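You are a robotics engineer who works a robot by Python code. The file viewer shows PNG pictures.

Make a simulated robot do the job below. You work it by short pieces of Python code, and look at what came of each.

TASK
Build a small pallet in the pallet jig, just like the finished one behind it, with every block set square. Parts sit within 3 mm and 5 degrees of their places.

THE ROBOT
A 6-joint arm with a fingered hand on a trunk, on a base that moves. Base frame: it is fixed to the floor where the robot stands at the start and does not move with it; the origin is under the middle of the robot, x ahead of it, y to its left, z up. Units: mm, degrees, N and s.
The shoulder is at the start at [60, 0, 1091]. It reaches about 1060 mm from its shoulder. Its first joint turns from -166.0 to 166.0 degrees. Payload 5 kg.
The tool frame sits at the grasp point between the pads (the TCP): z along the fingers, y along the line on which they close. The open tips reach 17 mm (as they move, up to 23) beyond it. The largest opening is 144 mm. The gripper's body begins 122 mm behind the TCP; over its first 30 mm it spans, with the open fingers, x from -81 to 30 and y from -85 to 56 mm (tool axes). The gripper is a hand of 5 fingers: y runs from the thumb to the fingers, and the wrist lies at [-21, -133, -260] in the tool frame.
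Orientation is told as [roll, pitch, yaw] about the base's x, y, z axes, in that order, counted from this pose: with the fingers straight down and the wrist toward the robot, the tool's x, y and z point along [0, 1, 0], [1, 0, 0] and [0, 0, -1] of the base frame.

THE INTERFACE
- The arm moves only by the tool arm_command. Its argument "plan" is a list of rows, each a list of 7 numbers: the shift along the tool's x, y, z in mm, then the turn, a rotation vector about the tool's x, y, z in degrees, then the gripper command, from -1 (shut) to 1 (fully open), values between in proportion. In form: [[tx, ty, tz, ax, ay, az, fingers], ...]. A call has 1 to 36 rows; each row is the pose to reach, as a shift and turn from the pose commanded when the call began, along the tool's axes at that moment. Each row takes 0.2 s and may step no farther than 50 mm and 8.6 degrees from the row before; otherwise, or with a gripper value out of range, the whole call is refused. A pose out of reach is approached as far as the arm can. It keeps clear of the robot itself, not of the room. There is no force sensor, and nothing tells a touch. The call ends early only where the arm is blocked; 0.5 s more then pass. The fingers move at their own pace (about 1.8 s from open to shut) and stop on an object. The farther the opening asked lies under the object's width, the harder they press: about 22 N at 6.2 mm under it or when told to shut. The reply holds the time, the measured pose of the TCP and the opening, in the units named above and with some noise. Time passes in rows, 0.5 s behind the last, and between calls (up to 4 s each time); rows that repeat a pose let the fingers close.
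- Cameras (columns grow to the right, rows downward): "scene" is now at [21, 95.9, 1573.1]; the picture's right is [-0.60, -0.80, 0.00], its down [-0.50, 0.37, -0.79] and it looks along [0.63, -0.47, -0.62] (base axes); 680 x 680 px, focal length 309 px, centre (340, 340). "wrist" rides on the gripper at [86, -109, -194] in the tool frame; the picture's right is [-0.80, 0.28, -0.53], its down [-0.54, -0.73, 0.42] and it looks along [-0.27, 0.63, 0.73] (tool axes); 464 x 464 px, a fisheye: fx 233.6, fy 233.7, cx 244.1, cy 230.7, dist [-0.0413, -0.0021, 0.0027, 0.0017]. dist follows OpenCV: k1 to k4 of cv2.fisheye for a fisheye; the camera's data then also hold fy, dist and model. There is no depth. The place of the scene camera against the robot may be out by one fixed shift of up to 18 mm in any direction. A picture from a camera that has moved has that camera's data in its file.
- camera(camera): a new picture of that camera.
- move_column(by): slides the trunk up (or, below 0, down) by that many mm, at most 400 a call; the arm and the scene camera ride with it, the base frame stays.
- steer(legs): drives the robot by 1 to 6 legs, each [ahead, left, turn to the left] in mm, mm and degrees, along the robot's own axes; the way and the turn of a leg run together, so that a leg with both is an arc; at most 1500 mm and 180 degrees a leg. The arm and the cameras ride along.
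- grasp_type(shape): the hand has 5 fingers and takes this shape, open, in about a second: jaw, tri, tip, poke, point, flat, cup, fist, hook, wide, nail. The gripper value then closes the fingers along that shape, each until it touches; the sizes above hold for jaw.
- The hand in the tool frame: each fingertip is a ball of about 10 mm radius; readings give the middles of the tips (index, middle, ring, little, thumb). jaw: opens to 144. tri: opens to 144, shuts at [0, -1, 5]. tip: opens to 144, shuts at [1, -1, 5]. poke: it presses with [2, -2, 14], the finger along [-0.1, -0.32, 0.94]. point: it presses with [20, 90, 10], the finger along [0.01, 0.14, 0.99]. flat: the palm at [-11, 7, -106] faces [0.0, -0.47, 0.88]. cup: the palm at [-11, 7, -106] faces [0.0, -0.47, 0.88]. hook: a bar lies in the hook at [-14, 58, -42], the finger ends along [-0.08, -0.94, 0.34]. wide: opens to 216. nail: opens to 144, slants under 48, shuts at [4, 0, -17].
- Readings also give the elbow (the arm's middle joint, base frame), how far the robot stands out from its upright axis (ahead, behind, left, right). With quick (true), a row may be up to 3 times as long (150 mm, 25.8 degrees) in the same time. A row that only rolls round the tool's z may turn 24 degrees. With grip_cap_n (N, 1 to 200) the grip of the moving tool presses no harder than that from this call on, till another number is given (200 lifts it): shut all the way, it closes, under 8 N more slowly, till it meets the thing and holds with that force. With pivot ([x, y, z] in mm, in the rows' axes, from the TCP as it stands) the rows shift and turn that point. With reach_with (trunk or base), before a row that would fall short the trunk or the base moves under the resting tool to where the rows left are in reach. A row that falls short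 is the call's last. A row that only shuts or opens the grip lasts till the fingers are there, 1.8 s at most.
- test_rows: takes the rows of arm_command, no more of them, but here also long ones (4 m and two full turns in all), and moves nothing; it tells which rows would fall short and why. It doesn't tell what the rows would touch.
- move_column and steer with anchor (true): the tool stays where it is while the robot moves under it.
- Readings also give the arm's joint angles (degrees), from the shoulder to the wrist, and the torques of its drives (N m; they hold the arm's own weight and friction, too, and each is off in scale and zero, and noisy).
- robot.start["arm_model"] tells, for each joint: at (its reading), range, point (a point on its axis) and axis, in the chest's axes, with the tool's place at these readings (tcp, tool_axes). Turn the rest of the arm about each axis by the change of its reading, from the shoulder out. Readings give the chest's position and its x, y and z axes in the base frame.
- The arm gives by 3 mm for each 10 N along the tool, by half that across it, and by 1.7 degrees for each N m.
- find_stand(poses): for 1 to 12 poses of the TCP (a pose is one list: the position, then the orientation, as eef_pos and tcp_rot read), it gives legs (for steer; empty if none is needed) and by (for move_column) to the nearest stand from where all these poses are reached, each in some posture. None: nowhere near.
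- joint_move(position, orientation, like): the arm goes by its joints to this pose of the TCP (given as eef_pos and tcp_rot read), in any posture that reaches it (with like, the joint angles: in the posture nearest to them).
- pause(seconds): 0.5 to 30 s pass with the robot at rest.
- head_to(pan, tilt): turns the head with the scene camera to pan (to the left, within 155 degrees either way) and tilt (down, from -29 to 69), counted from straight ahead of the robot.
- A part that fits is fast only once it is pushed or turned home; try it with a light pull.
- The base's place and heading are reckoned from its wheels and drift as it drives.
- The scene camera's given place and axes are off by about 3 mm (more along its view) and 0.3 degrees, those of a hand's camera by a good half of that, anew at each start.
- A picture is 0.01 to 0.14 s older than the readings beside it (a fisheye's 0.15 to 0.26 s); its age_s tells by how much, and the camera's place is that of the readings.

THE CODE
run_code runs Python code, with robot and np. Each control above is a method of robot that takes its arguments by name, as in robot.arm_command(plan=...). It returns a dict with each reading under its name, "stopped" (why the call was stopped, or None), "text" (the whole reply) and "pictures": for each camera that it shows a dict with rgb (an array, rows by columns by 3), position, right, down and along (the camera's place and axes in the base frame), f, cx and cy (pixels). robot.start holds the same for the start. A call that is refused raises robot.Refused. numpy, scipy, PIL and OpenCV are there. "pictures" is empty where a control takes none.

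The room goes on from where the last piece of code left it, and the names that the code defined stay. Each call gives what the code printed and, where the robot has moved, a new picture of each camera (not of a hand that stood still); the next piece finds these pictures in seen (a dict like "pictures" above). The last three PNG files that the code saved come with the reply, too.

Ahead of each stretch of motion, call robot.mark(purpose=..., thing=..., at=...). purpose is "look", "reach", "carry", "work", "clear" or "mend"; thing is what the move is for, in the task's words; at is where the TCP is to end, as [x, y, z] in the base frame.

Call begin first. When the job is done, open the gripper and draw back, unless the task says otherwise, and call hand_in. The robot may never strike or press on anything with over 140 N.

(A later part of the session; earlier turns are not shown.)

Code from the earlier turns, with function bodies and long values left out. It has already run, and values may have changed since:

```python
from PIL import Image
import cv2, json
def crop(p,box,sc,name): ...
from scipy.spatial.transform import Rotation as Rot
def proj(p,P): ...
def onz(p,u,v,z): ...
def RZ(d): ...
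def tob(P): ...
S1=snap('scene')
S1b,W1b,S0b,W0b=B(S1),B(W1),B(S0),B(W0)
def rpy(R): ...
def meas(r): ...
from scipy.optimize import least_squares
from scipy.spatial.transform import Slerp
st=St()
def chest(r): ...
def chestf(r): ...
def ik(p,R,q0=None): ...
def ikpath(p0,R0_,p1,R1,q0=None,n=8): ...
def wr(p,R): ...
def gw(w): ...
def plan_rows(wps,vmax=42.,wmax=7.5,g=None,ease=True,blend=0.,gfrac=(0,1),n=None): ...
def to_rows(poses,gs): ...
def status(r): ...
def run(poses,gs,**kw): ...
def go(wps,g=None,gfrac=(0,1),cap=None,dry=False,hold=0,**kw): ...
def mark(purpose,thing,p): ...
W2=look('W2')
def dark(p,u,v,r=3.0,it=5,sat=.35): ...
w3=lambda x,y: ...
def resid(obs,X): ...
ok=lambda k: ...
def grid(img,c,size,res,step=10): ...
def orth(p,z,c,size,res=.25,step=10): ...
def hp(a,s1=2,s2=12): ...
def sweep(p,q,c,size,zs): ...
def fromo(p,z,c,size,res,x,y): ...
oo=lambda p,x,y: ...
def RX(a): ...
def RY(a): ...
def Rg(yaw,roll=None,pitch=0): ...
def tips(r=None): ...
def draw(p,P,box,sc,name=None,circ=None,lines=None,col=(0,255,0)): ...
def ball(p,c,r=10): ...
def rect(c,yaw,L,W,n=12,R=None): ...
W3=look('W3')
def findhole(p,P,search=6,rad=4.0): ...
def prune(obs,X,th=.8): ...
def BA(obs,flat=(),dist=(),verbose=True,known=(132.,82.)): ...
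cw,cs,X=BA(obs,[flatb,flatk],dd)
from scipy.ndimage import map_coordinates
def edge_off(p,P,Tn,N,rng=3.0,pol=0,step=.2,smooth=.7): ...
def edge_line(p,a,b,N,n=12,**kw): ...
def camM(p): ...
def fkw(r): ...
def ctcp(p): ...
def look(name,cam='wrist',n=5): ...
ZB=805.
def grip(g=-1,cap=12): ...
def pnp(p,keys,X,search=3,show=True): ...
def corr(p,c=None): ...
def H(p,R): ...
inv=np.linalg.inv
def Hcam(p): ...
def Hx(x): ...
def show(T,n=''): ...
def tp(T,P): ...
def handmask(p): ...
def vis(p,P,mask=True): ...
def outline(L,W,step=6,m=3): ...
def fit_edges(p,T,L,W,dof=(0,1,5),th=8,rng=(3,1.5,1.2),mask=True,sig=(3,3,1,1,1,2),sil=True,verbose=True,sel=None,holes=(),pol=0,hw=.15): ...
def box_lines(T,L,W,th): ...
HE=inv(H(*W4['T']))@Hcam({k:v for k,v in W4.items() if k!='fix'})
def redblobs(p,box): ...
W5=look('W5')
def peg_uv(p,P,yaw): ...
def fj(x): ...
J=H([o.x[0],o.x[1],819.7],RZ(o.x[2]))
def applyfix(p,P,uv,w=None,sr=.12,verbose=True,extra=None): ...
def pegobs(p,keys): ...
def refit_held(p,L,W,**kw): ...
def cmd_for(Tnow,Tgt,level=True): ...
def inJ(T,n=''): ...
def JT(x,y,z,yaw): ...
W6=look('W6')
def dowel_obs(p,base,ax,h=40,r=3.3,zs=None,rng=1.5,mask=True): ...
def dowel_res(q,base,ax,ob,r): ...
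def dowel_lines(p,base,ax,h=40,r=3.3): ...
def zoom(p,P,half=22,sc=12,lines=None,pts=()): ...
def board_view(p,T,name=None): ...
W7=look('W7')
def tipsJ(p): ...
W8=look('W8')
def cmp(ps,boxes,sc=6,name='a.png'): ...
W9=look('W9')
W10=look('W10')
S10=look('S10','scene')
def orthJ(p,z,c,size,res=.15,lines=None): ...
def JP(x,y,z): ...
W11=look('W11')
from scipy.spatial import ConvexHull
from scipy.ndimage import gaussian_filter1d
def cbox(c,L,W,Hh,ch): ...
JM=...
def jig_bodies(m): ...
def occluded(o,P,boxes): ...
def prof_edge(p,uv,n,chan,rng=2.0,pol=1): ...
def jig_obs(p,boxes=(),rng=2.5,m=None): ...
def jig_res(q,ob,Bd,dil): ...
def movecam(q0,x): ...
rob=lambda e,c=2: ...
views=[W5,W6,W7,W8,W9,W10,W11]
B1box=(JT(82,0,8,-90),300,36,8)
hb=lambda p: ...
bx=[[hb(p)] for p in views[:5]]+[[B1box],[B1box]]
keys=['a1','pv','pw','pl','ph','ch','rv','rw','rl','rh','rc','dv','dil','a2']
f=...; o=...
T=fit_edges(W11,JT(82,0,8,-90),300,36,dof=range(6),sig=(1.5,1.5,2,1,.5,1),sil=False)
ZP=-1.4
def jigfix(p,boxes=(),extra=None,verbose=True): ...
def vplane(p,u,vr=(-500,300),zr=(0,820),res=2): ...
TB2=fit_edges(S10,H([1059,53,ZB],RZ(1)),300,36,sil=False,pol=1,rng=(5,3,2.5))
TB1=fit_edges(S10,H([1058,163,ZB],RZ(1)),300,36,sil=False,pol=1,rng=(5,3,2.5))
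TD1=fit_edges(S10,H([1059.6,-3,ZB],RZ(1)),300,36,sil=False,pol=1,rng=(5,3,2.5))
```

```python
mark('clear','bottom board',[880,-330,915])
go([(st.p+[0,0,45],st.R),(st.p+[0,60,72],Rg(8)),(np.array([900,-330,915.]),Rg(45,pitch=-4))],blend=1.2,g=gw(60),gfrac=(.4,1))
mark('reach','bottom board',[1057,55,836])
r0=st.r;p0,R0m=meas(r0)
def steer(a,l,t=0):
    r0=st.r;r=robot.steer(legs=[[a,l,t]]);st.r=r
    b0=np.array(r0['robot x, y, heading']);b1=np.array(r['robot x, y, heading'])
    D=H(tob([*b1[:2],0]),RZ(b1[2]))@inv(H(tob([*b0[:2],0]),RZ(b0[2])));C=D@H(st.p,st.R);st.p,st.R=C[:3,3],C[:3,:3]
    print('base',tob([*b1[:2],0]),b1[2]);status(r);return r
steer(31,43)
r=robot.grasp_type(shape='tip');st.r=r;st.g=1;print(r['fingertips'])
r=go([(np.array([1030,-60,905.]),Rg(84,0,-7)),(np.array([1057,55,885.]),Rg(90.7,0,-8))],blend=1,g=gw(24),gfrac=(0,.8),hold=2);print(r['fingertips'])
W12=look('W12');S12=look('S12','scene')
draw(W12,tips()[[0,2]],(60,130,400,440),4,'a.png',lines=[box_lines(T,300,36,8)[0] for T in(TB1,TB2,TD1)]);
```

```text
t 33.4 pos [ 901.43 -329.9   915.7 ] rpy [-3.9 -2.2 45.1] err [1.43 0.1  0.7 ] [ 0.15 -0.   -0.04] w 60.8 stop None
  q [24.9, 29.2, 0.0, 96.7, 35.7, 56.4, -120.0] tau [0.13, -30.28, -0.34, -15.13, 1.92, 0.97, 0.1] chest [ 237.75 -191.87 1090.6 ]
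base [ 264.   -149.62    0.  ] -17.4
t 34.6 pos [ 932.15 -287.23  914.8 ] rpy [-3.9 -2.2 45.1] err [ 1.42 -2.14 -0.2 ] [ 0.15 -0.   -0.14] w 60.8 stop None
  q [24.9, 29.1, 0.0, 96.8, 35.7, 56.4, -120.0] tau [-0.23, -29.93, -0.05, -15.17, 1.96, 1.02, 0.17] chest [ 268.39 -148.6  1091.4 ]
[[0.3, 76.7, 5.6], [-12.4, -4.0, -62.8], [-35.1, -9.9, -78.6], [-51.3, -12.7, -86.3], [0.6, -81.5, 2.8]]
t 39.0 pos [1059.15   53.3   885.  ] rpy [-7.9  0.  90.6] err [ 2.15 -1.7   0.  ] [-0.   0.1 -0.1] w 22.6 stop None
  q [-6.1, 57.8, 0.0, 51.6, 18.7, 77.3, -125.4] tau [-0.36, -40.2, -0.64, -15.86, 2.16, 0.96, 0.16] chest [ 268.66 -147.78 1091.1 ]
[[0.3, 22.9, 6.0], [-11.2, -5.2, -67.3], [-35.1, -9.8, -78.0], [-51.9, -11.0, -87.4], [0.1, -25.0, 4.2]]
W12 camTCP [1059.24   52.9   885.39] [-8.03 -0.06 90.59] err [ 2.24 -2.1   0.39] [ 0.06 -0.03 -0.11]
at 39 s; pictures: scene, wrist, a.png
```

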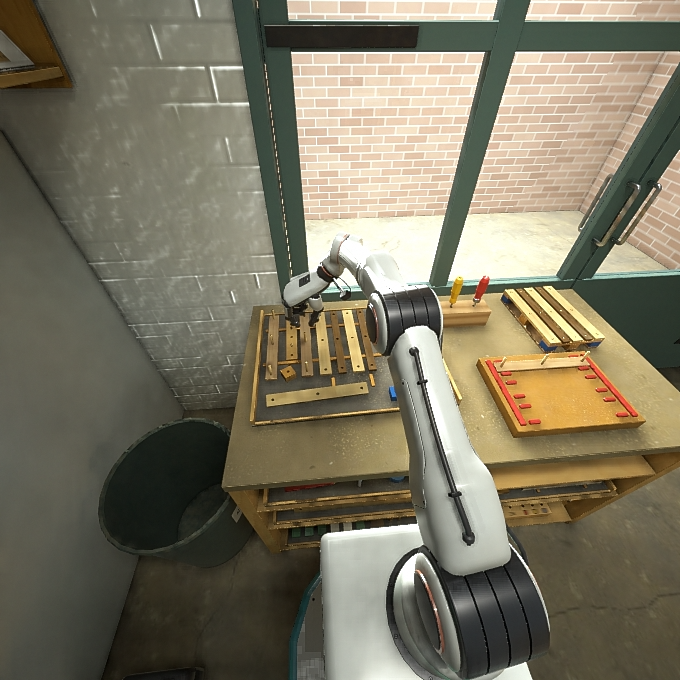

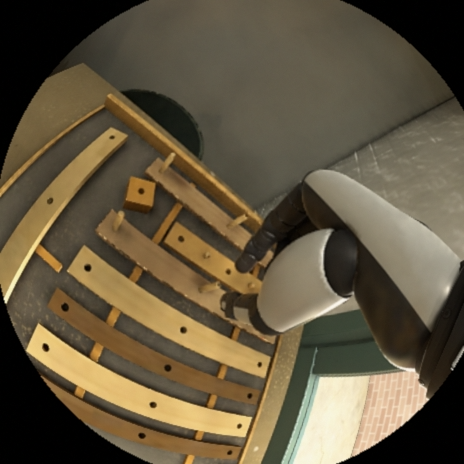

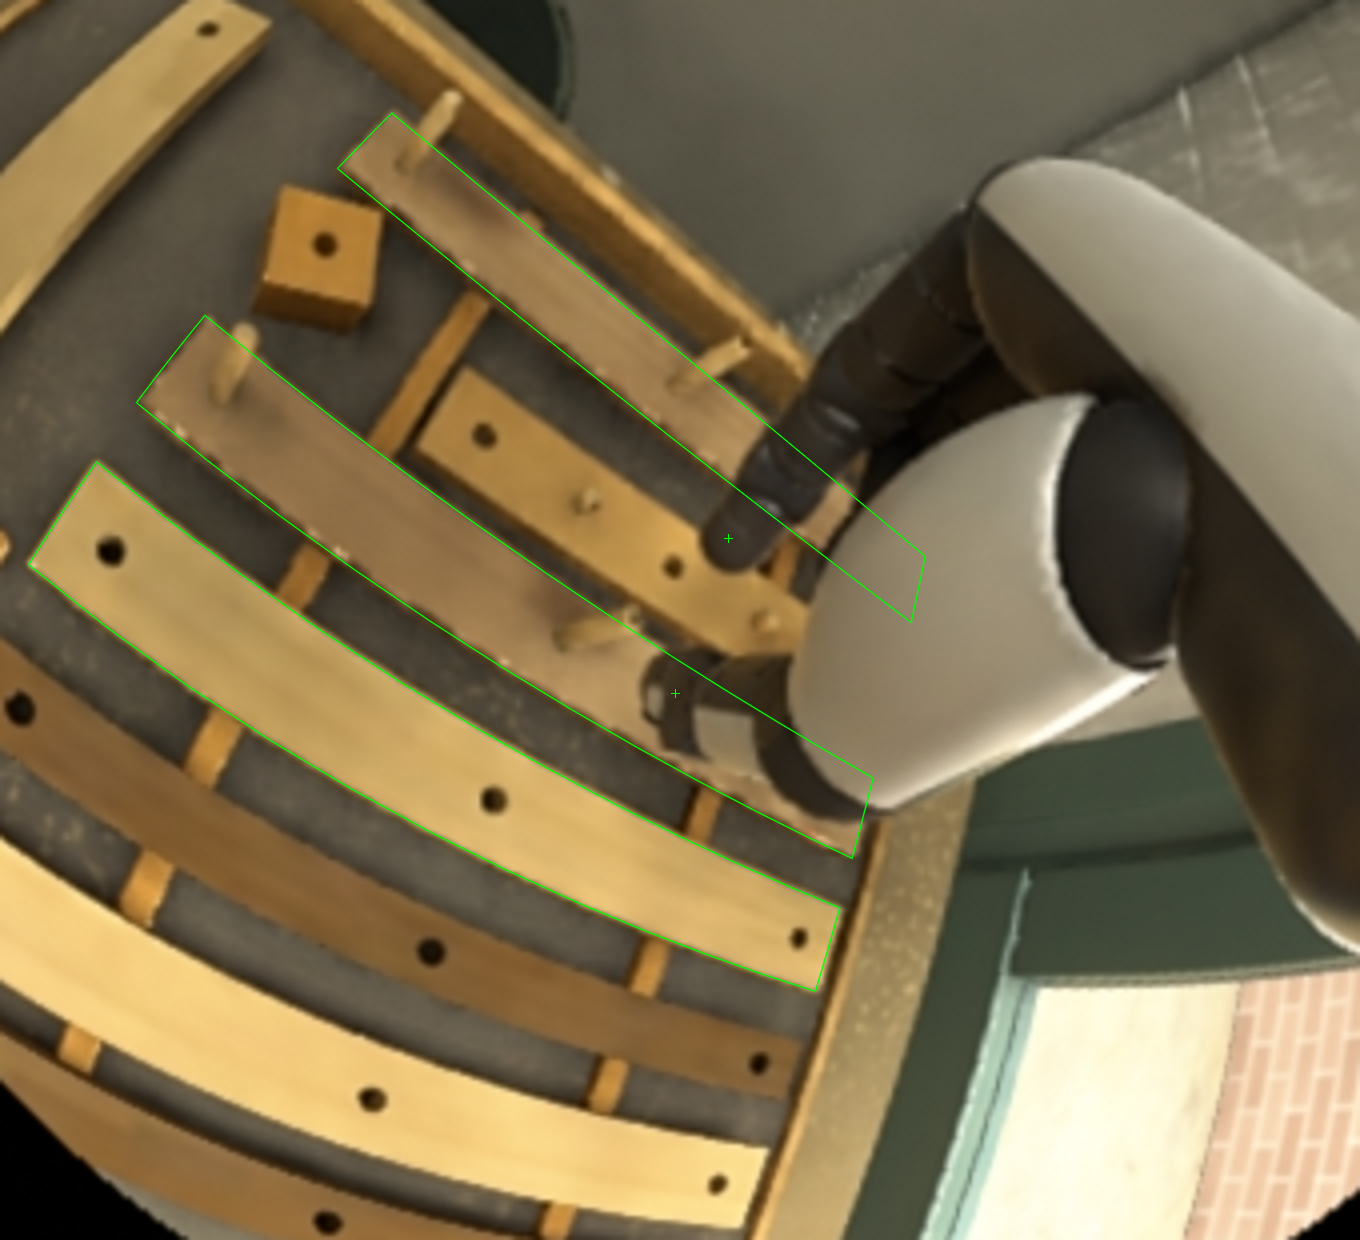

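```python
W12['fix']=pnp(W12,['D1n','D1m','K1n','K1m','D2n','D2m','D2f','D3m','D3l','p1'],X)
def trueT(p): return Hcam(p)@inv(HE)
print('true-cmd',trueT(W12)[:3,3]-st.p)
TB2=fit_edges(W12,TB2,300,36,sil=False,pol=1);show(TB2);TB1=fit_edges(W12,TB1,300,36,sil=False,pol=1);show(TB1)
for k,P in[('D1f',[1191.8,-.8,ZB]),('K1f',[1192.4,-52.3,ZB])]:
    X[k]=onz(corr(W12),*findhole(W12,np.array(P),3),ZB);print(k,X[k])
Image.fromarray(np.vstack([board_view(W12,TB2),board_view(W12,TB1)])).save('b.png')
def cmd_point(p,tool_pt,target,R=None):
    """commanded pose that brings tool_pt to target, by the offset seen in picture p"""
    off=trueT(p)[:3,3]-p['cmd'][0];R=st.R if R is None else R
    return np.array(target)-R@np.array(tool_pt,float)-off,R
pg_,Rg_=cmd_point(W12,[0.2,-1,5.1],TB2[:3,3]+[0,0,25])
print(pg_)
r=go([(pg_+[0,0,35],Rg_),(pg_,Rg_)],vmax=18,blend=.8,g=gw(16),gfrac=(.3,1),hold=1)
W13=look('W13');W13['fix']=pnp(W13,['D1m','D1f','K1m','K1f','D2m','D2f','D3l','p1','D1n'],X);print(r['fingertips'],tp(trueT(W13),np.array(r['fingertips'])[[0,4]]))
draw(W13,tips()[[0,2]],(190,220,290,340),8,'a.png',lines=dowel_lines(W13,TB2[:3,3],np.array([0,0,1.])));
```

```text
pnp [ 1.07  0.07 -1.41 -0.05  0.06  0.05] res [-0.1  0.1  0.1  0.4 -0.3 -0.2  0.  -0.1 -0.1 -0.   0.1 -0.1  0.1 -0.3 -0.   0.1  0.  -0.1  0.2  0.3]
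true-cmd [ 3.01 -2.08 -1.23]
fit [ 2.06 -0.01  0.    0.    0.    0.14] n 70 med 0.18 holes []
 [1059.64   55.18  805.  ] rpy [0.   0.   0.85]
fit [0.39 0.44 0.   0.   0.   0.04] n 60 med 0.08 holes []
 [1057.26  167.35  805.  ] rpy [0.   0.   0.88]
D1f [1191.98   -0.57  805.  ]
K1f [1192.66  -52.86  805.  ]
[1056.1    58.25  836.31]
t 40.6 pos [1060.47   54.12  837.2 ] rpy [-7.9  0.1 90.6] err [ 4.36 -4.14  0.89] [-0.1  0.1 -0.1] w 17.2 stop None
  q [-6.2, 61.3, 0.0, 51.9, 21.2, 73.6, -126.9] tau [0.67, -40.62, 0.22, -15.63, 2.28, 0.83, 0.11] chest [ 268.66 -147.78 1091.1 ]
W13 camTCP [1060.13   55.65  837.29] [-7.86 -0.08 90.7 ] err [ 4.03 -2.6   0.98] [ 0.08  0.15 -0.  ]
pnp [ 0.98 -1.51 -0.74  0.05 -0.04 -0.02] res [ 0.   0.3 -0.  -0.  -0.1 -0.2  0.   0.2  0.1 -0.1  0.1 -0.2  0.  -0.1  0.1  0.3 -0.3 -0.1]
[[0.9, 17.3, 4.4], [-12.4, -5.9, -65.6], [-35.1, -9.8, -78.0], [-51.0, -11.7, -87.9], [-0.7, -18.6, 3.6]] [[1060.78   71.58  832.27]
 [1062.68   35.69  833.2 ]]
at 41 s; pictures: scene, wrist, b.png, a.png
```

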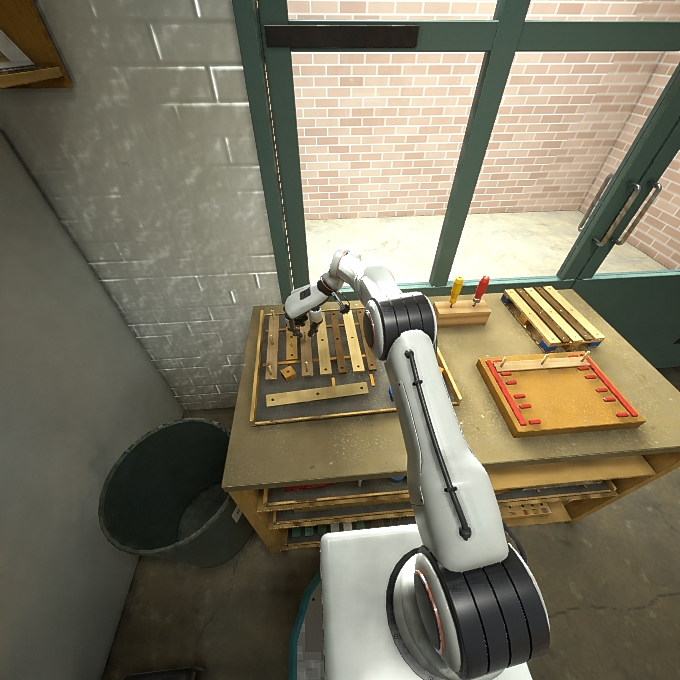

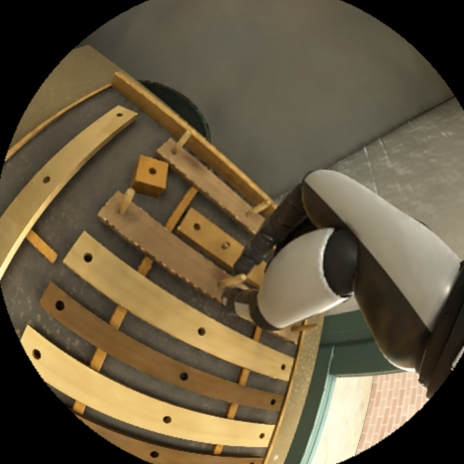

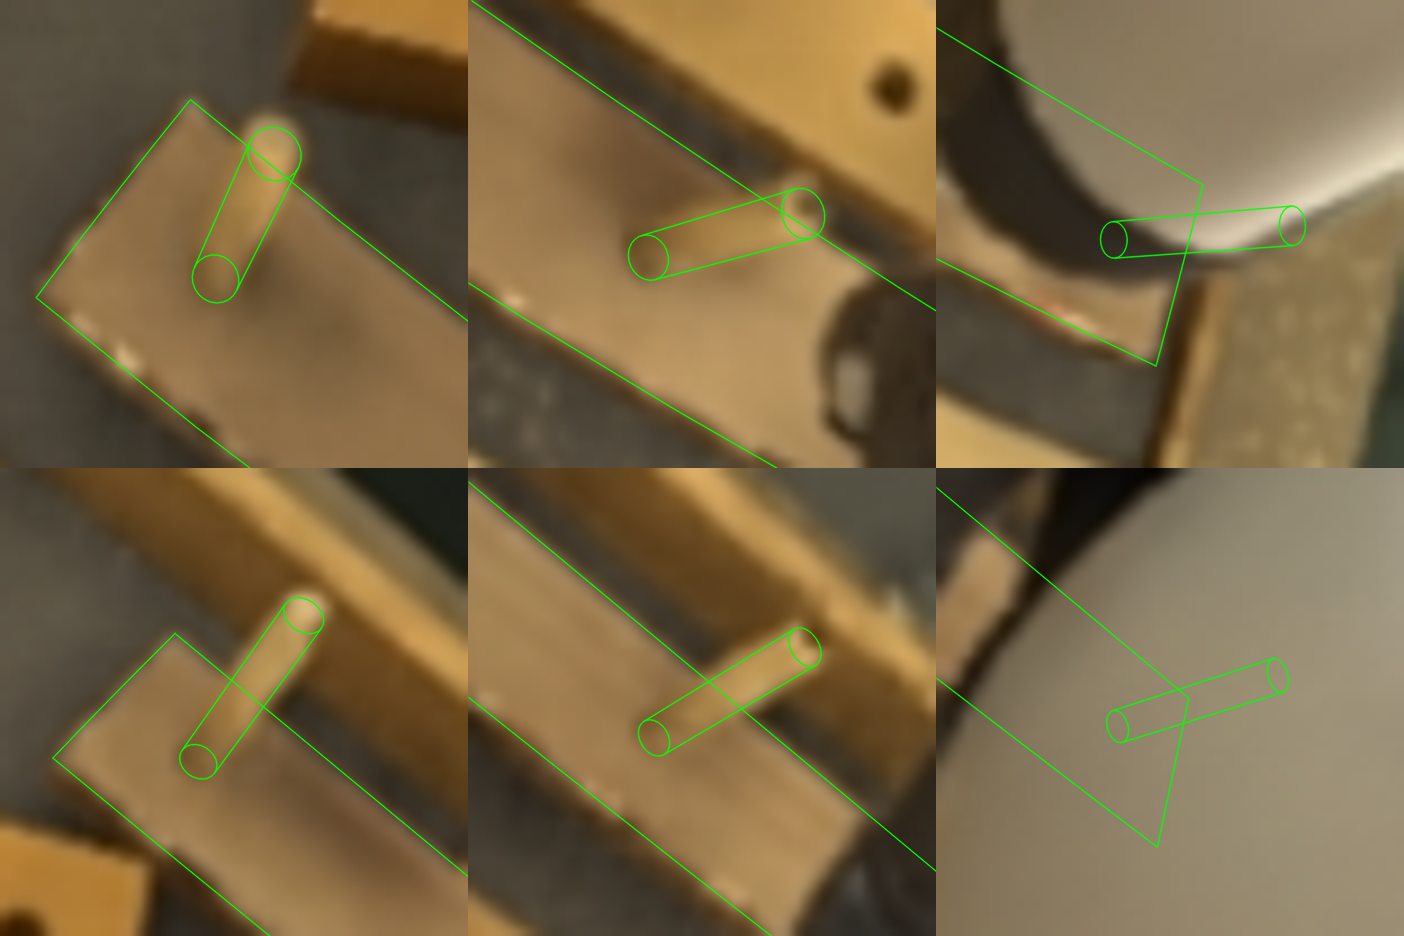

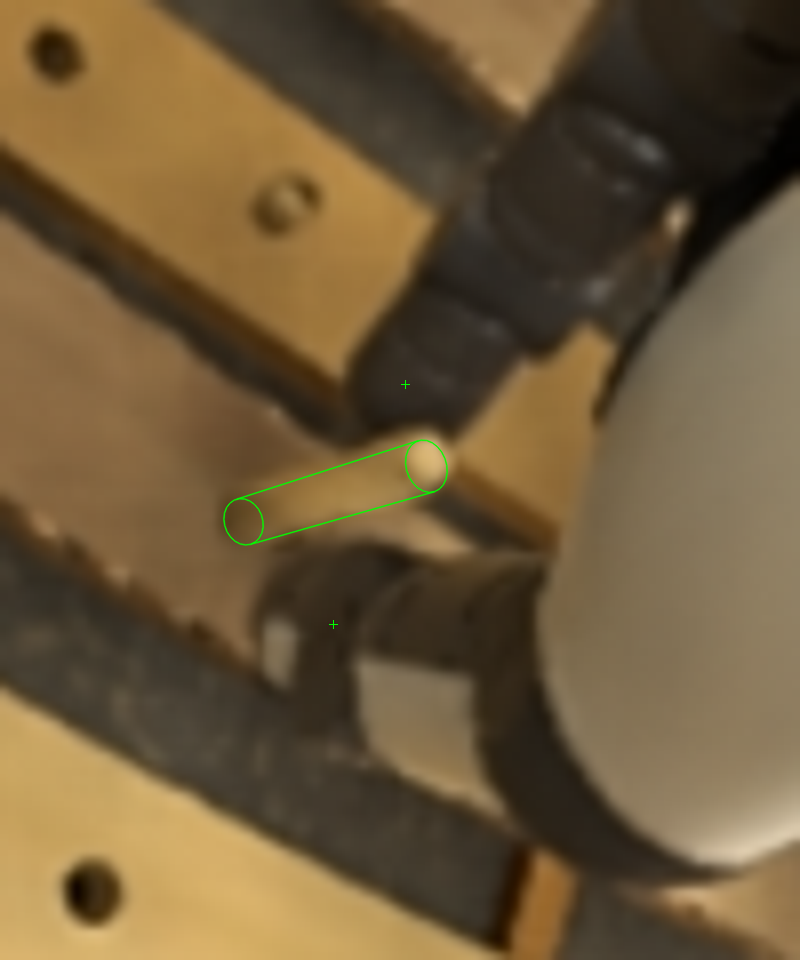

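```python
pn=st.p+[-2.6,1.6,-1.5]
r=run([(pn,st.R),(pn,st.R),(pn,st.R)],[gw(16),gw(14),-1],grip_cap_n=12)
W14=look('W14');W14['fix']=pnp(W14,['D1m','D1f','K1m','K1f','D2m','D2f','D3l','p1','D1n'],X);print(r['fingertips'],tp(trueT(W14),np.array(r['fingertips'])[[0,4]]))
T=fit_edges(W14,TB2,300,36,sil=False,pol=1,rng=(5,2,1.2));show(T);st.held=inv(Hcam(W14))@T;show(HE@st.held,'in tool')
Image.fromarray(board_view(W14,T)).save('a.png')
```

```text
t 42.5 pos [1057.75   56.53  837.3 ] rpy [-7.9  0.  90.6] err [ 4.24 -3.32  2.49] [-0.   0.1 -0.1] w 2.0 stop None
  q [-6.4, 60.6, 0.0, 53.5, 21.9, 72.6, -127.1] tau [-0.05, -39.95, -0.87, -15.32, 2.21, 0.92, 0.13] chest [ 268.66 -147.78 1091.  ]
W14 camTCP [1055.28   57.59  836.9 ] [-7.98 -0.02 90.68] err [ 1.78 -2.26  2.09] [ 0.02  0.02 -0.02]
pnp [ 2.15 -1.87 -1.98  0.16  0.02 -0.02] res [ 0.   0.3  0.   0.1 -0.  -0.2 -0.   0.1  0.1 -0.1  0.1 -0.2 -0.  -0.2  0.1  0.4 -0.2 -0.1]
[[2.1, 11.1, 6.0], [-12.1, -5.2, -74.5], [-35.1, -9.8, -83.9], [-51.4, -10.6, -94.0], [-0.2, -12.8, 3.5]] [[1056.04   67.3   829.01]
 [1058.25   43.42  831.73]]
fit [-0.35  0.54  0.    0.    0.    0.11] n 69 med 0.19 holes []
 [1059.29   55.71  805.  ] rpy [0.   0.   0.96]
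in tool [ 2.34 -0.6  30.17] rpy [179.86  -7.96 179.7 ]
at 42 s; pictures: scene, wrist, a.png
```

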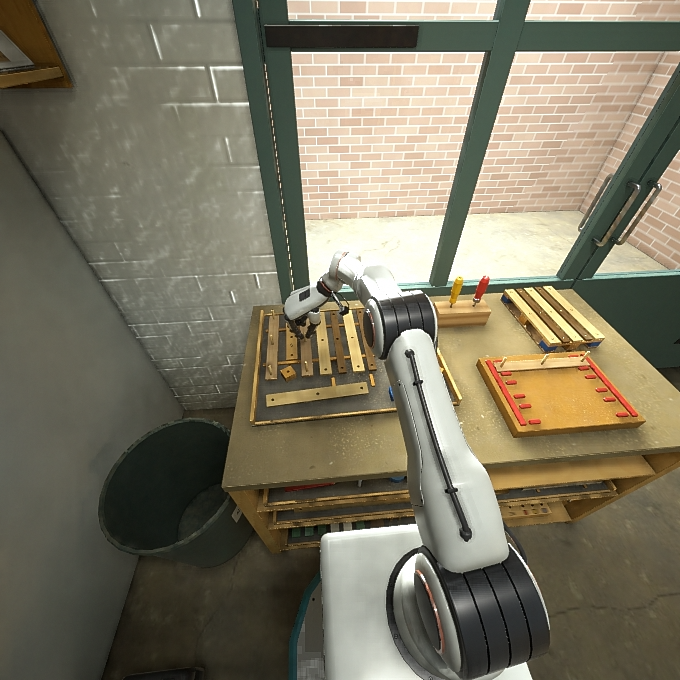

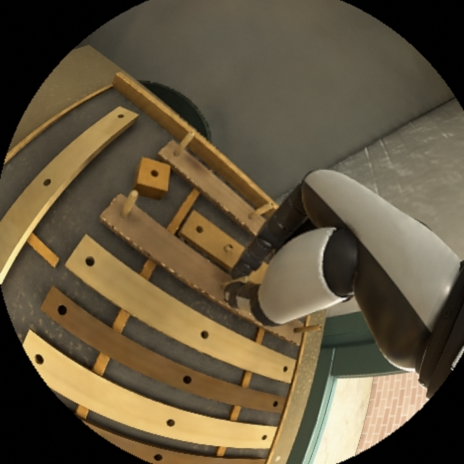

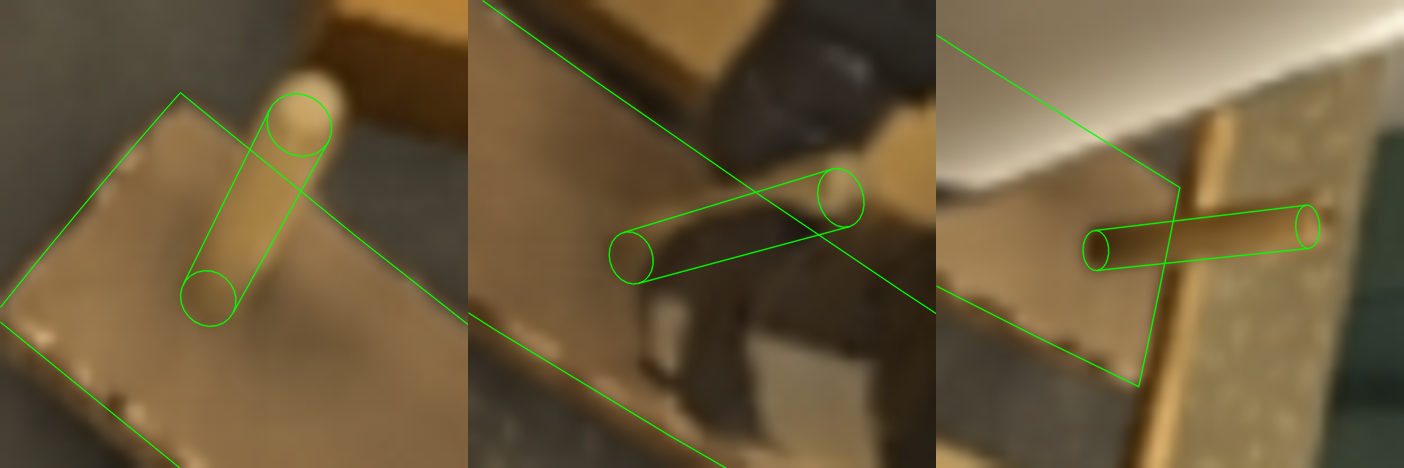

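```python
mark('carry','bottom board',[781,-674,857])
r=go([(st.p+[0,0,10],st.R),(st.p+[-4,-3,50],st.R),(st.p+[-25,-30,82],st.R)],vmax=25,blend=1)
W15=look('W15');T=Hcam(W15)@st.held
draw(W15,[],(60,160,360,380),4,'a.png',lines=box_lines(T,300,36,8)[:1]);print(r['fingertips'])
```

```text
t 44.2 pos [1033.06   26.67  917.6 ] rpy [-8.   0.  90.6] err [ 4.56 -3.19  0.79] [ 0.   0.  -0.1] w 2.0 stop None
  q [-4.1, 49.5, 0.0, 61.5, 19.3, 77.1, -128.2] tau [-0.56, -37.6, 0.12, -16.65, 2.25, 0.99, 0.13] chest [ 268.5  -147.94 1091.  ]
W15 camTCP [1033.71   27.11  916.85] [-8.1  -0.07 90.63] err [ 5.21 -2.74  0.04] [ 0.07 -0.1  -0.07]
[[2.1, 11.1, 6.0], [-12.2, -3.1, -82.6], [-36.7, -5.9, -92.9], [-52.5, -7.2, -100.0], [-0.2, -12.8, 3.5]]
at 44 s; pictures: scene, wrist, a.png
```

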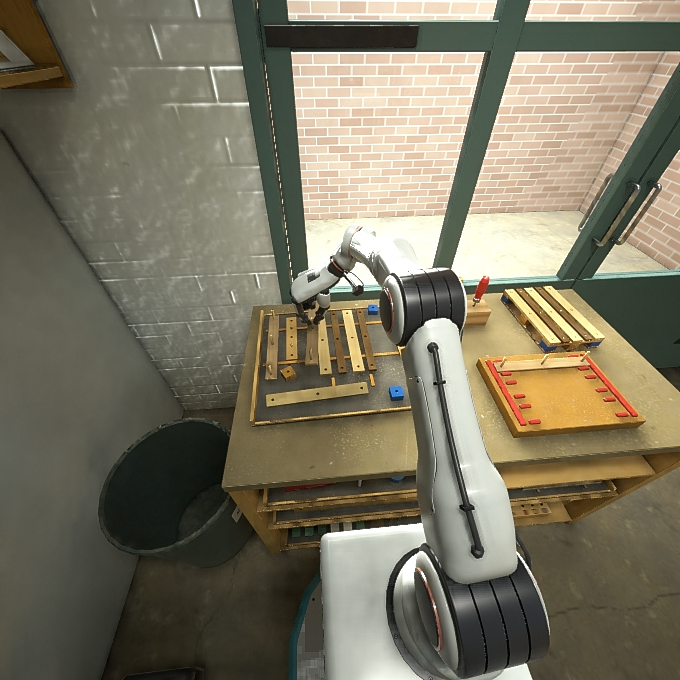

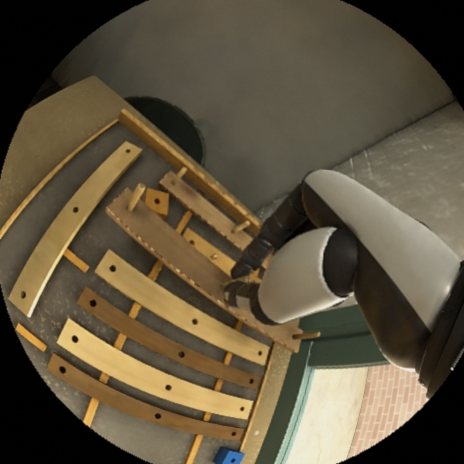

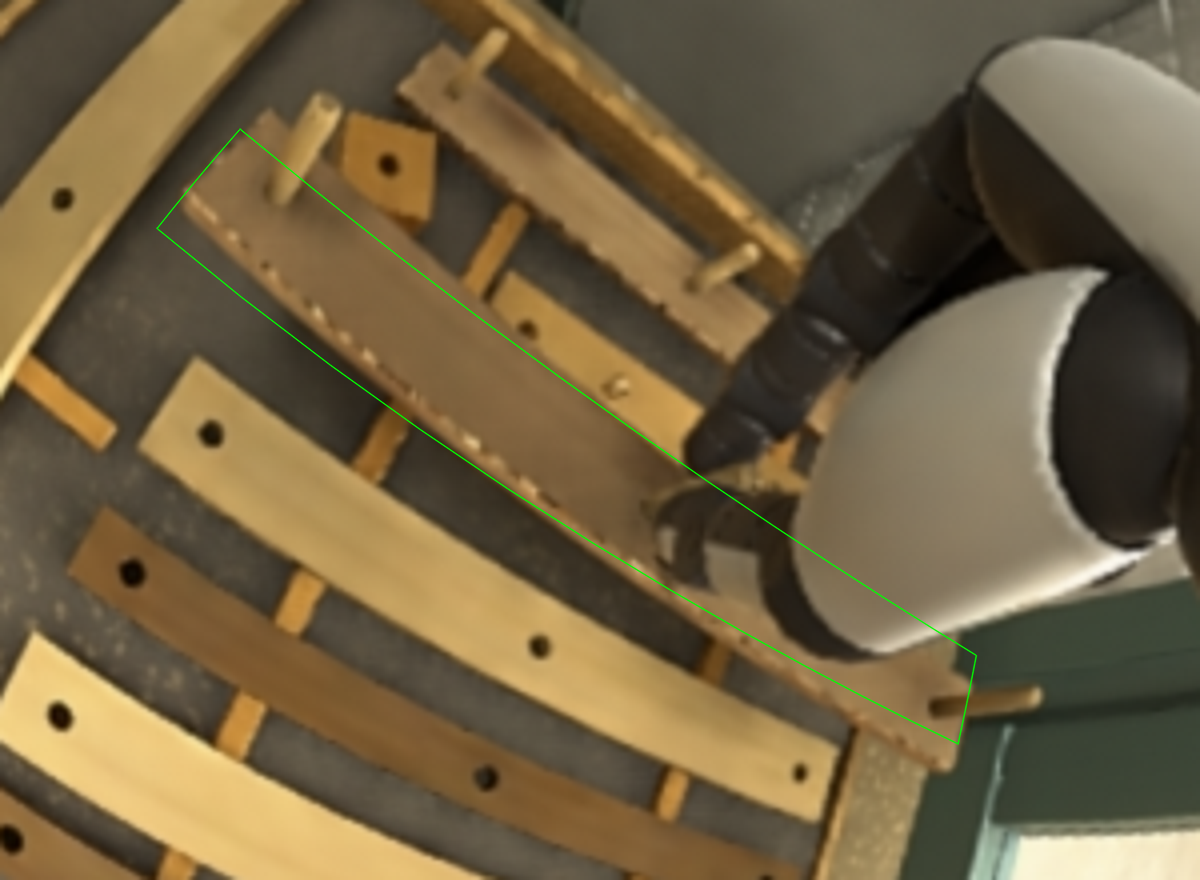

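```python
def gradmag(p):
    im=cv2.GaussianBlur(p['rgb'].astype(np.float32),(0,0),.8);return cv2.Sobel(im,cv2.CV_32F,1,0)/8,cv2.Sobel(im,cv2.CV_32F,0,1)/8
def edge_score(p,T,L,W,G,mask=True):
    P0,N0=outline(L,W,5);P=tp(T,P0);q=corr(p);k=vis(p,P,mask);P=P[k];Tn=np.cross(N0[k]@T[:3,:3].T,T[:3,2])
    uv=proj(q,P);t=proj(q,P+Tn)-proj(q,P-Tn);n=np.c_[-t[:,1],t[:,0]];n/=np.linalg.norm(n,axis=1)[:,None]
    g=np.stack([map_coordinates(G[0][...,c],[uv[:,1],uv[:,0]],order=1)*n[:,0]+map_coordinates(G[1][...,c],[uv[:,1],uv[:,0]],order=1)*n[:,1] for c in range(3)],1)
    return np.sqrt(np.linalg.norm(g,axis=1)).mean() if len(P)>8 else 0
def yaw_search(p,T,L,W,rng=12,dys=(0,),dxs=(0,),step=.4):
    G=gradmag(p);c=[(edge_score(p,T@H([dx,dy,0],RZ(a)),L,W,G),a,dx,dy) for a in np.arange(-rng,rng+.01,step) for dy in dys for dx in dxs]
    b=max(c);print('search',np.round(b,2));return T@H([b[2],b[3],0],RZ(b[1]))
def refit_pinch(p):
    T=yaw_search(p,Hcam(p)@st.held,300,36,dys=(-1.5,0,1.5));T=fit_edges(p,T,300,36,dof=range(6),sig=(1,1,.5,2,1,2),sil=False);st.held=inv(Hcam(p))@T;show(HE@st.held,'in tool');return T
T=refit_pinch(W15);show(T)
Image.fromarray(board_view(W15,T)).save('b.png')
def cmd_held(Tgt,off):
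    N=Tgt@inv(HE@st.held);return N[:3,3]+off,N[:3,:3]
pe,Re=cmd_held(JT(0,0,45,-90),np.array([-1,0,0.]));print(pe,rpy(Re))
mid=Slerp([0,1],Rot.from_matrix([st.R,Re]))
r=go([(np.array([890,-300,930.]),mid(.55).as_matrix()),(pe+[0,40,38],mid(.98).as_matrix()),(pe,Re)],blend=1.2,hold=2)
B_far=(JT(82.2,.3,ZP+8,-90),300,36,8)
W16=look('W16');T=refit_pinch(W16);jigfix(W16,[B_far,(T,300,36,8)]);T=Hcam(W16)@st.held;inJ(T,'board')
Image.fromarray(board_view(W16,T)).save('a.png')
```

```text
search [ 4.26 -4.    0.   -1.5 ]
fit [ 0.41 -0.73  0.36  6.12 -0.24 -0.48] n 77 med 0.17 holes []
in tool [ 1.92 -2.86 29.86] rpy [-174.65   -7.71 -175.77]
 [1036.05   24.31  887.03] rpy [ 6.02 -0.36 -3.57]
[ 785.67 -672.02  894.11] [-7.3   5.91  3.32]
t 50.0 pos [ 784.79 -674.91  894.7 ] rpy [-7.1  6.   3.3] err [-0.88 -2.89  0.59] [ 0.19  0.11 -0.04] w 1.8 stop None
  q [55.3, 39.1, 0.0, 81.1, 21.8, 50.3, -97.6] tau [-0.34, -35.32, -0.28, -16.52, 1.47, -0.01, 0.17] chest [ 266.72 -149.63 1090.3 ]
W16 camTCP [ 785.55 -674.18  894.57] [-7.11  5.88  3.28] err [-0.12 -2.17  0.46] [ 0.19 -0.02 -0.06]
search [ 4.94 -3.2   0.    0.  ]
fit [  0.23   2.24  -0.31 -10.63   0.12  -0.6 ] n 81 med 0.13 holes []
in tool [ 1.42 -0.64 30.01] rpy [ 174.2    -8.11 -171.94]
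jigfix [-1.93  0.52 -1.79  0.08  0.03 -0.13] n 118 med 0.14 sd [0.35 0.36 0.26 0.06 0.07 0.03] true-cmd [-2.38 -1.6  -1.5 ]
board [-1.14 -1.86 43.18] rpy [-10.67   0.33 -94.  ]
at 50 s; pictures: scene, wrist, b.png, a.png
```

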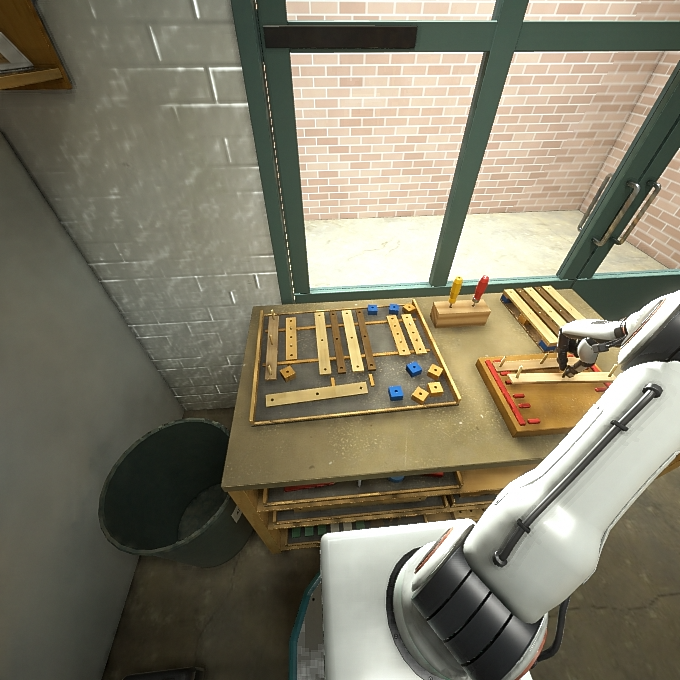

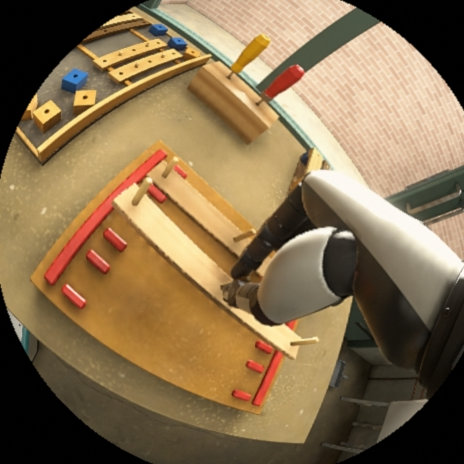

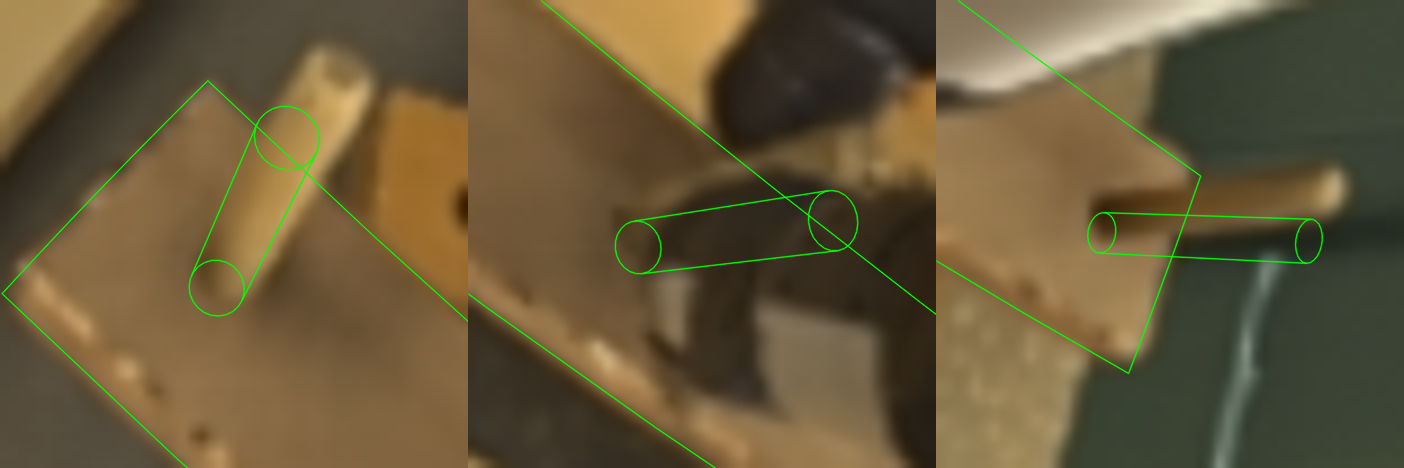

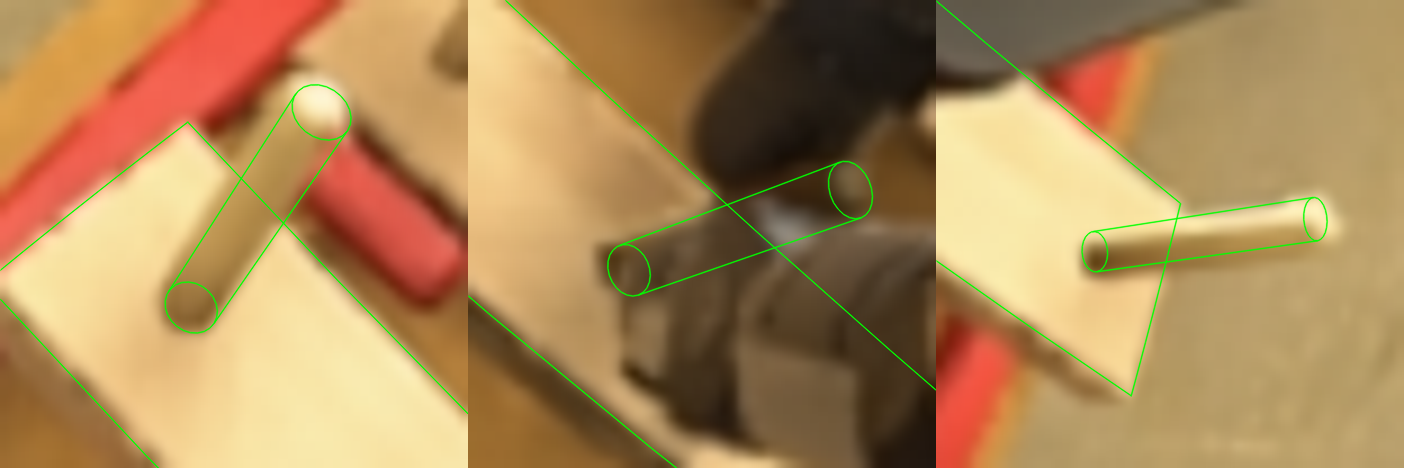

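```python
r=go([cmd_for(T,JT(0,0,ZP+8+12,-90))],vmax=12,wmax=4,hold=2)
W17=look('W17');T=refit_pinch(W17);jigfix(W17,[B_far,(T,300,36,8)]);T=Hcam(W17)@st.held;inJ(T,'board');print(r['fingertips'])
Image.fromarray(board_view(W17,T)).save('a.png')
```

```text
t 51.7 pos [ 780.29 -671.46  869.8 ] rpy [-9.1 -4.6  6.9] err [-0.38 -1.96 -0.2 ] [ 0.04  0.02 -0.36] w 1.6 stop None
  q [59.4, 38.8, 0.0, 89.4, 45.7, 47.9, -124.4] tau [-0.16, -33.45, -0.4, -15.42, 1.93, 0.85, 0.15] chest [ 266.52 -149.69 1090.3 ]
W17 camTCP [ 780.5  -669.02  870.48] [-9.07 -4.56  6.89] err [-0.17  0.48  0.48] [ 0.07  0.06 -0.37]
search [5.91 0.8  0.   0.  ]
fit [-0.28 -0.08 -0.18 -0.15  0.23  0.17] n 80 med 0.13 holes []
in tool [ 1.73 -0.7  30.14] rpy [ 174.18   -8.44 -172.9 ]
jigfix [ 0.64  0.03 -1.85  0.02  0.03 -0.08] n 126 med 0.12 sd [0.27 0.31 0.26 0.06 0.07 0.03] true-cmd [ 0.25  0.36 -1.45]
board [ 2.04  2.32 18.86] rpy [ -0.21   0.02 -89.34]
[[2.1, 11.1, 6.0], [-12.3, -3.1, -82.2], [-36.1, -6.5, -93.3], [-52.9, -8.1, -100.0], [1.3, -12.6, 4.1]]
at 52 s; pictures: scene, wrist, a.png
```

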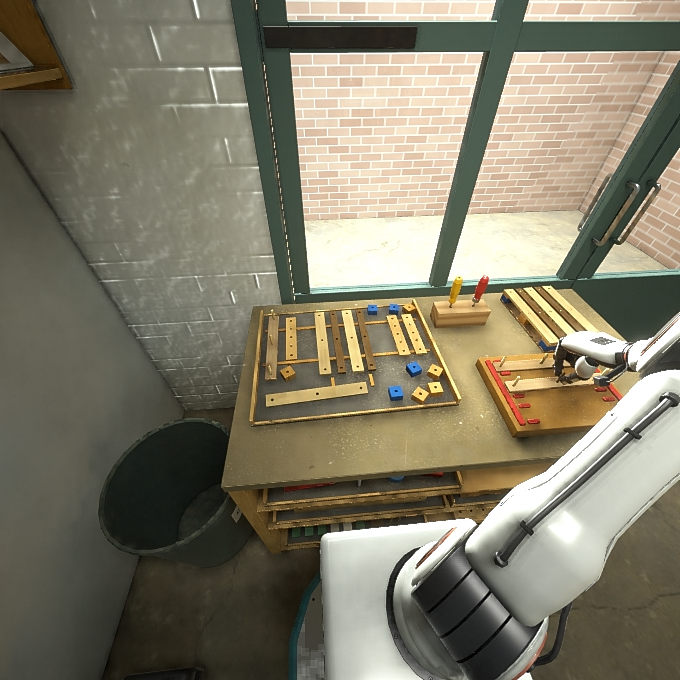

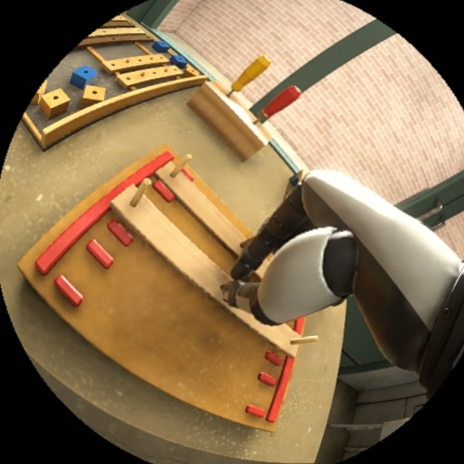

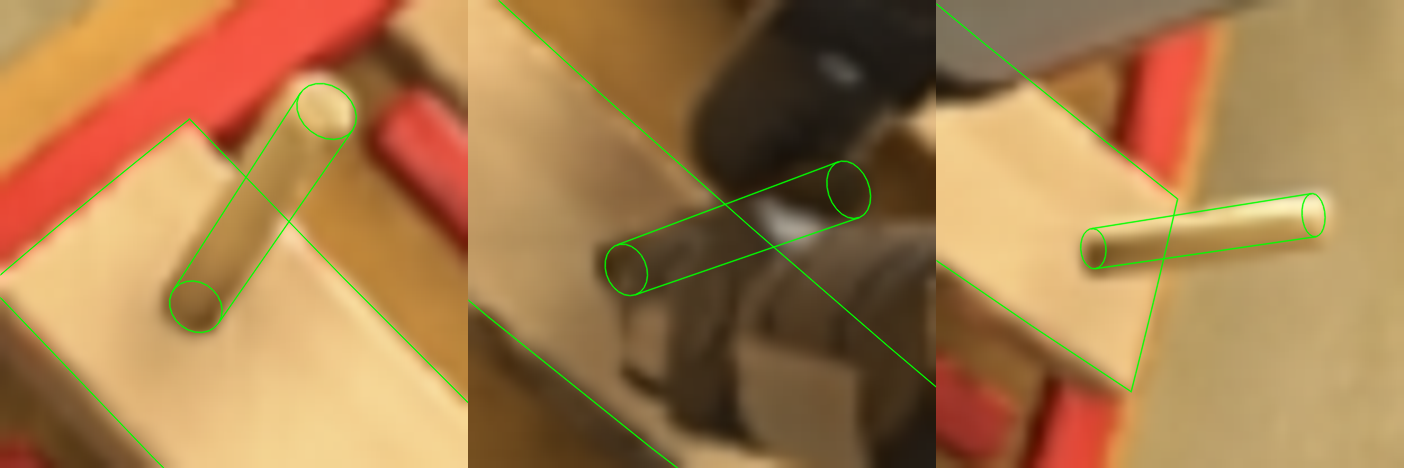

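```python
ps=[cmd_for(T,JT(0,.2,ZP+8+z,-90)) for z in(11,9,6,3,0.5,-1.5,-1.5)]
r=run(ps,[-1]*len(ps))
W18=look('W18');T=refit_pinch(W18);jigfix(W18,[B_far,(T,300,36,8)]);T=Hcam(W18)@st.held;inJ(T,'board');print(r['fingertips'])
Image.fromarray(board_view(W18,JT(0,.2,ZP+8,-90))).save('a.png')
```

```text
t 53.6 pos [ 778.93 -671.78  857.8 ] rpy [-9.2 -5.   6.4] err [ 0.41 -0.22  1.56] [ 0.01 -0.18 -0.22] w 1.8 stop None
  q [59.7, 39.7, 0.0, 89.8, 48.0, 47.0, -126.2] tau [-0.66, -31.06, 0.13, -13.64, 1.58, 1.04, 0.18] chest [ 266.27 -149.55 1090.3 ]
W18 camTCP [ 779.72 -670.45  857.96] [-9.15 -5.07  6.43] err [1.21 1.11 1.73] [ 0.06 -0.25 -0.18]
search [ 5.99 -0.8   0.    0.  ]
fit [-1.1   0.31  0.13  0.25  0.4   0.3 ] n 79 med 0.11 holes []
in tool [ 2.75 -0.23 29.88] rpy [ 174.35   -8.79 -172.36]
jigfix [-0.02  0.67 -0.87  0.03  0.04 -0.14] n 130 med 0.12 sd [0.24 0.28 0.25 0.05 0.06 0.03] true-cmd [0.82 1.54 0.73]
board [1.03 2.5  7.43] rpy [  0.55   0.41 -90.36]
[[1.9, 9.7, 6.8], [-11.9, -3.2, -83.6], [-36.1, -6.5, -93.3], [-52.2, -7.5, -99.6], [1.3, -12.6, 4.1]]
at 54 s; pictures: scene, wrist, a.png
```

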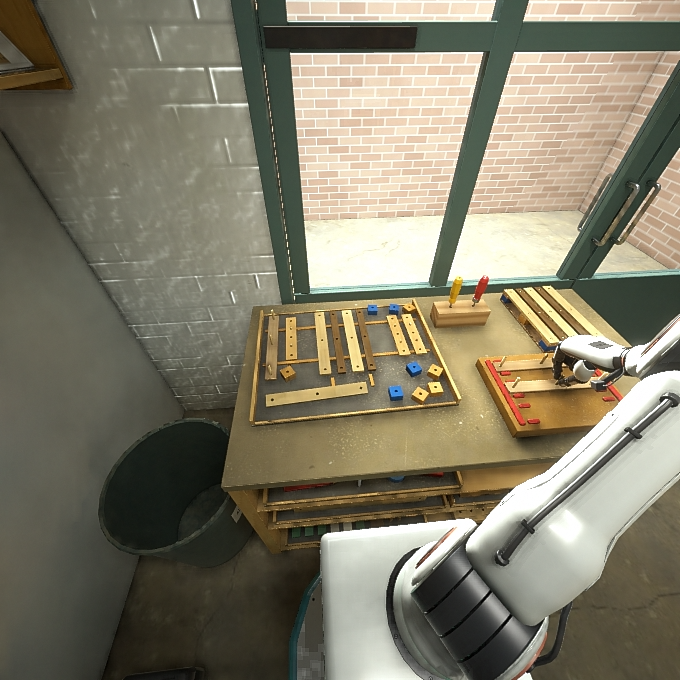

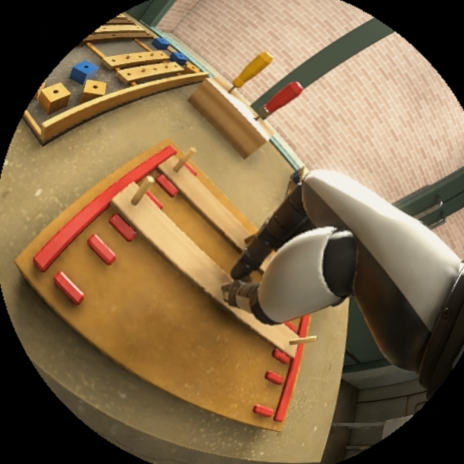

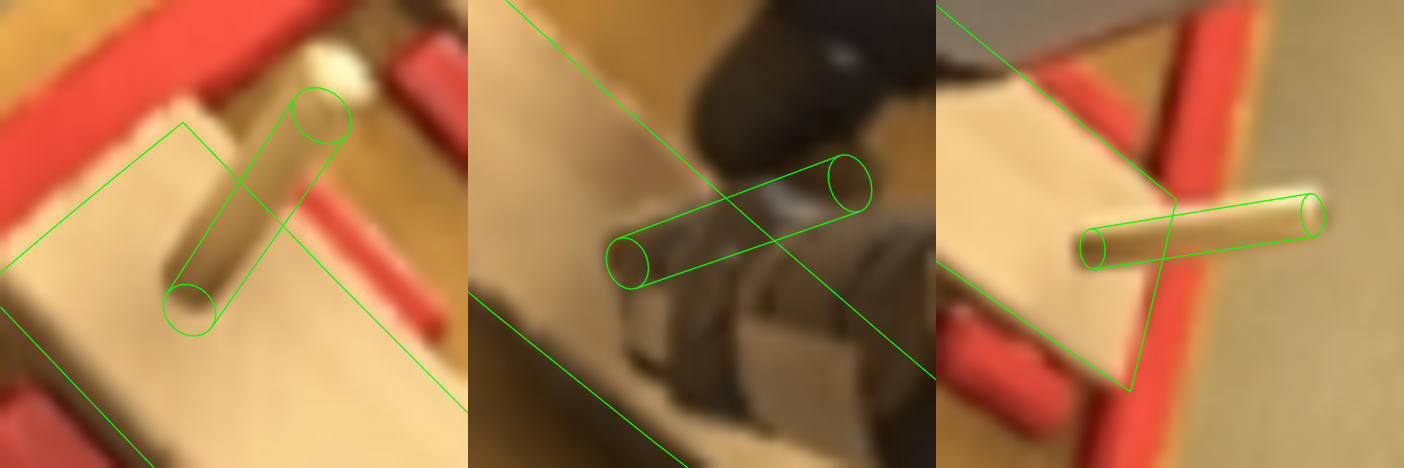

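```python
p0=st.p.copy()
r=run([(p0+[-.5,-1.5,1],st.R),(p0+[-1,-3.2,1],st.R),(p0+[-1,-3.2,0],st.R),(p0+[-1,-3.2,0],st.R)],[-1]*4)
W19=look('W19');T=refit_pinch(W19);jigfix(W19,[B_far,(T,300,36,8)]);T=Hcam(W19)@st.held;inJ(T,'board');print(r['fingertips'])
Image.fromarray(board_view(W19,JT(0,.2,ZP+8,-90))).save('a.png')
Image.fromarray(np.hstack([orthJ(W19,ZP+8,(40,125),(100,150)),orthJ(W19,ZP+8,(40,-125),(100,150))])).save('b.png')
```

```text
t 54.6 pos [ 779.28 -675.01  856.6 ] rpy [-9.1 -5.   6.4] err [ 1.77 -0.25  0.36] [ 0.1  -0.17 -0.21] w 2.8 stop None
  q [59.8, 40.2, 0.0, 89.2, 47.7, 47.3, -126.1] tau [0.62, -33.63, -0.27, -15.38, 1.86, 0.6, 0.0] chest [ 266.59 -149.56 1090.2 ]
W19 camTCP [ 779.51 -673.66  856.26] [-8.94 -5.08  6.46] err [1.99 1.1  0.02] [ 0.27 -0.23 -0.13]
search [5.94 0.4  0.   0.  ]
fit [ 0.65  0.4  -0.04  0.18 -0.69 -0.19] n 79 med 0.11 holes []
in tool [ 2.07  0.08 30.06] rpy [ 174.57   -8.12 -172.63]
jigfix [-0.18  1.62 -1.12 -0.01  0.08 -0.15] n 134 med 0.1 sd [0.25 0.28 0.25 0.05 0.07 0.03] true-cmd [ 1.3   2.35 -1.26]
board [ 0.92 -0.46  5.39] rpy [  0.67  -0.11 -90.13]
[[1.9, 10.9, 5.5], [-11.9, -3.2, -83.6], [-36.1, -6.5, -93.3], [-53.1, -8.3, -99.7], [1.3, -12.6, 4.1]]
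at 55 s; pictures: scene, wrist, a.png, b.png
```

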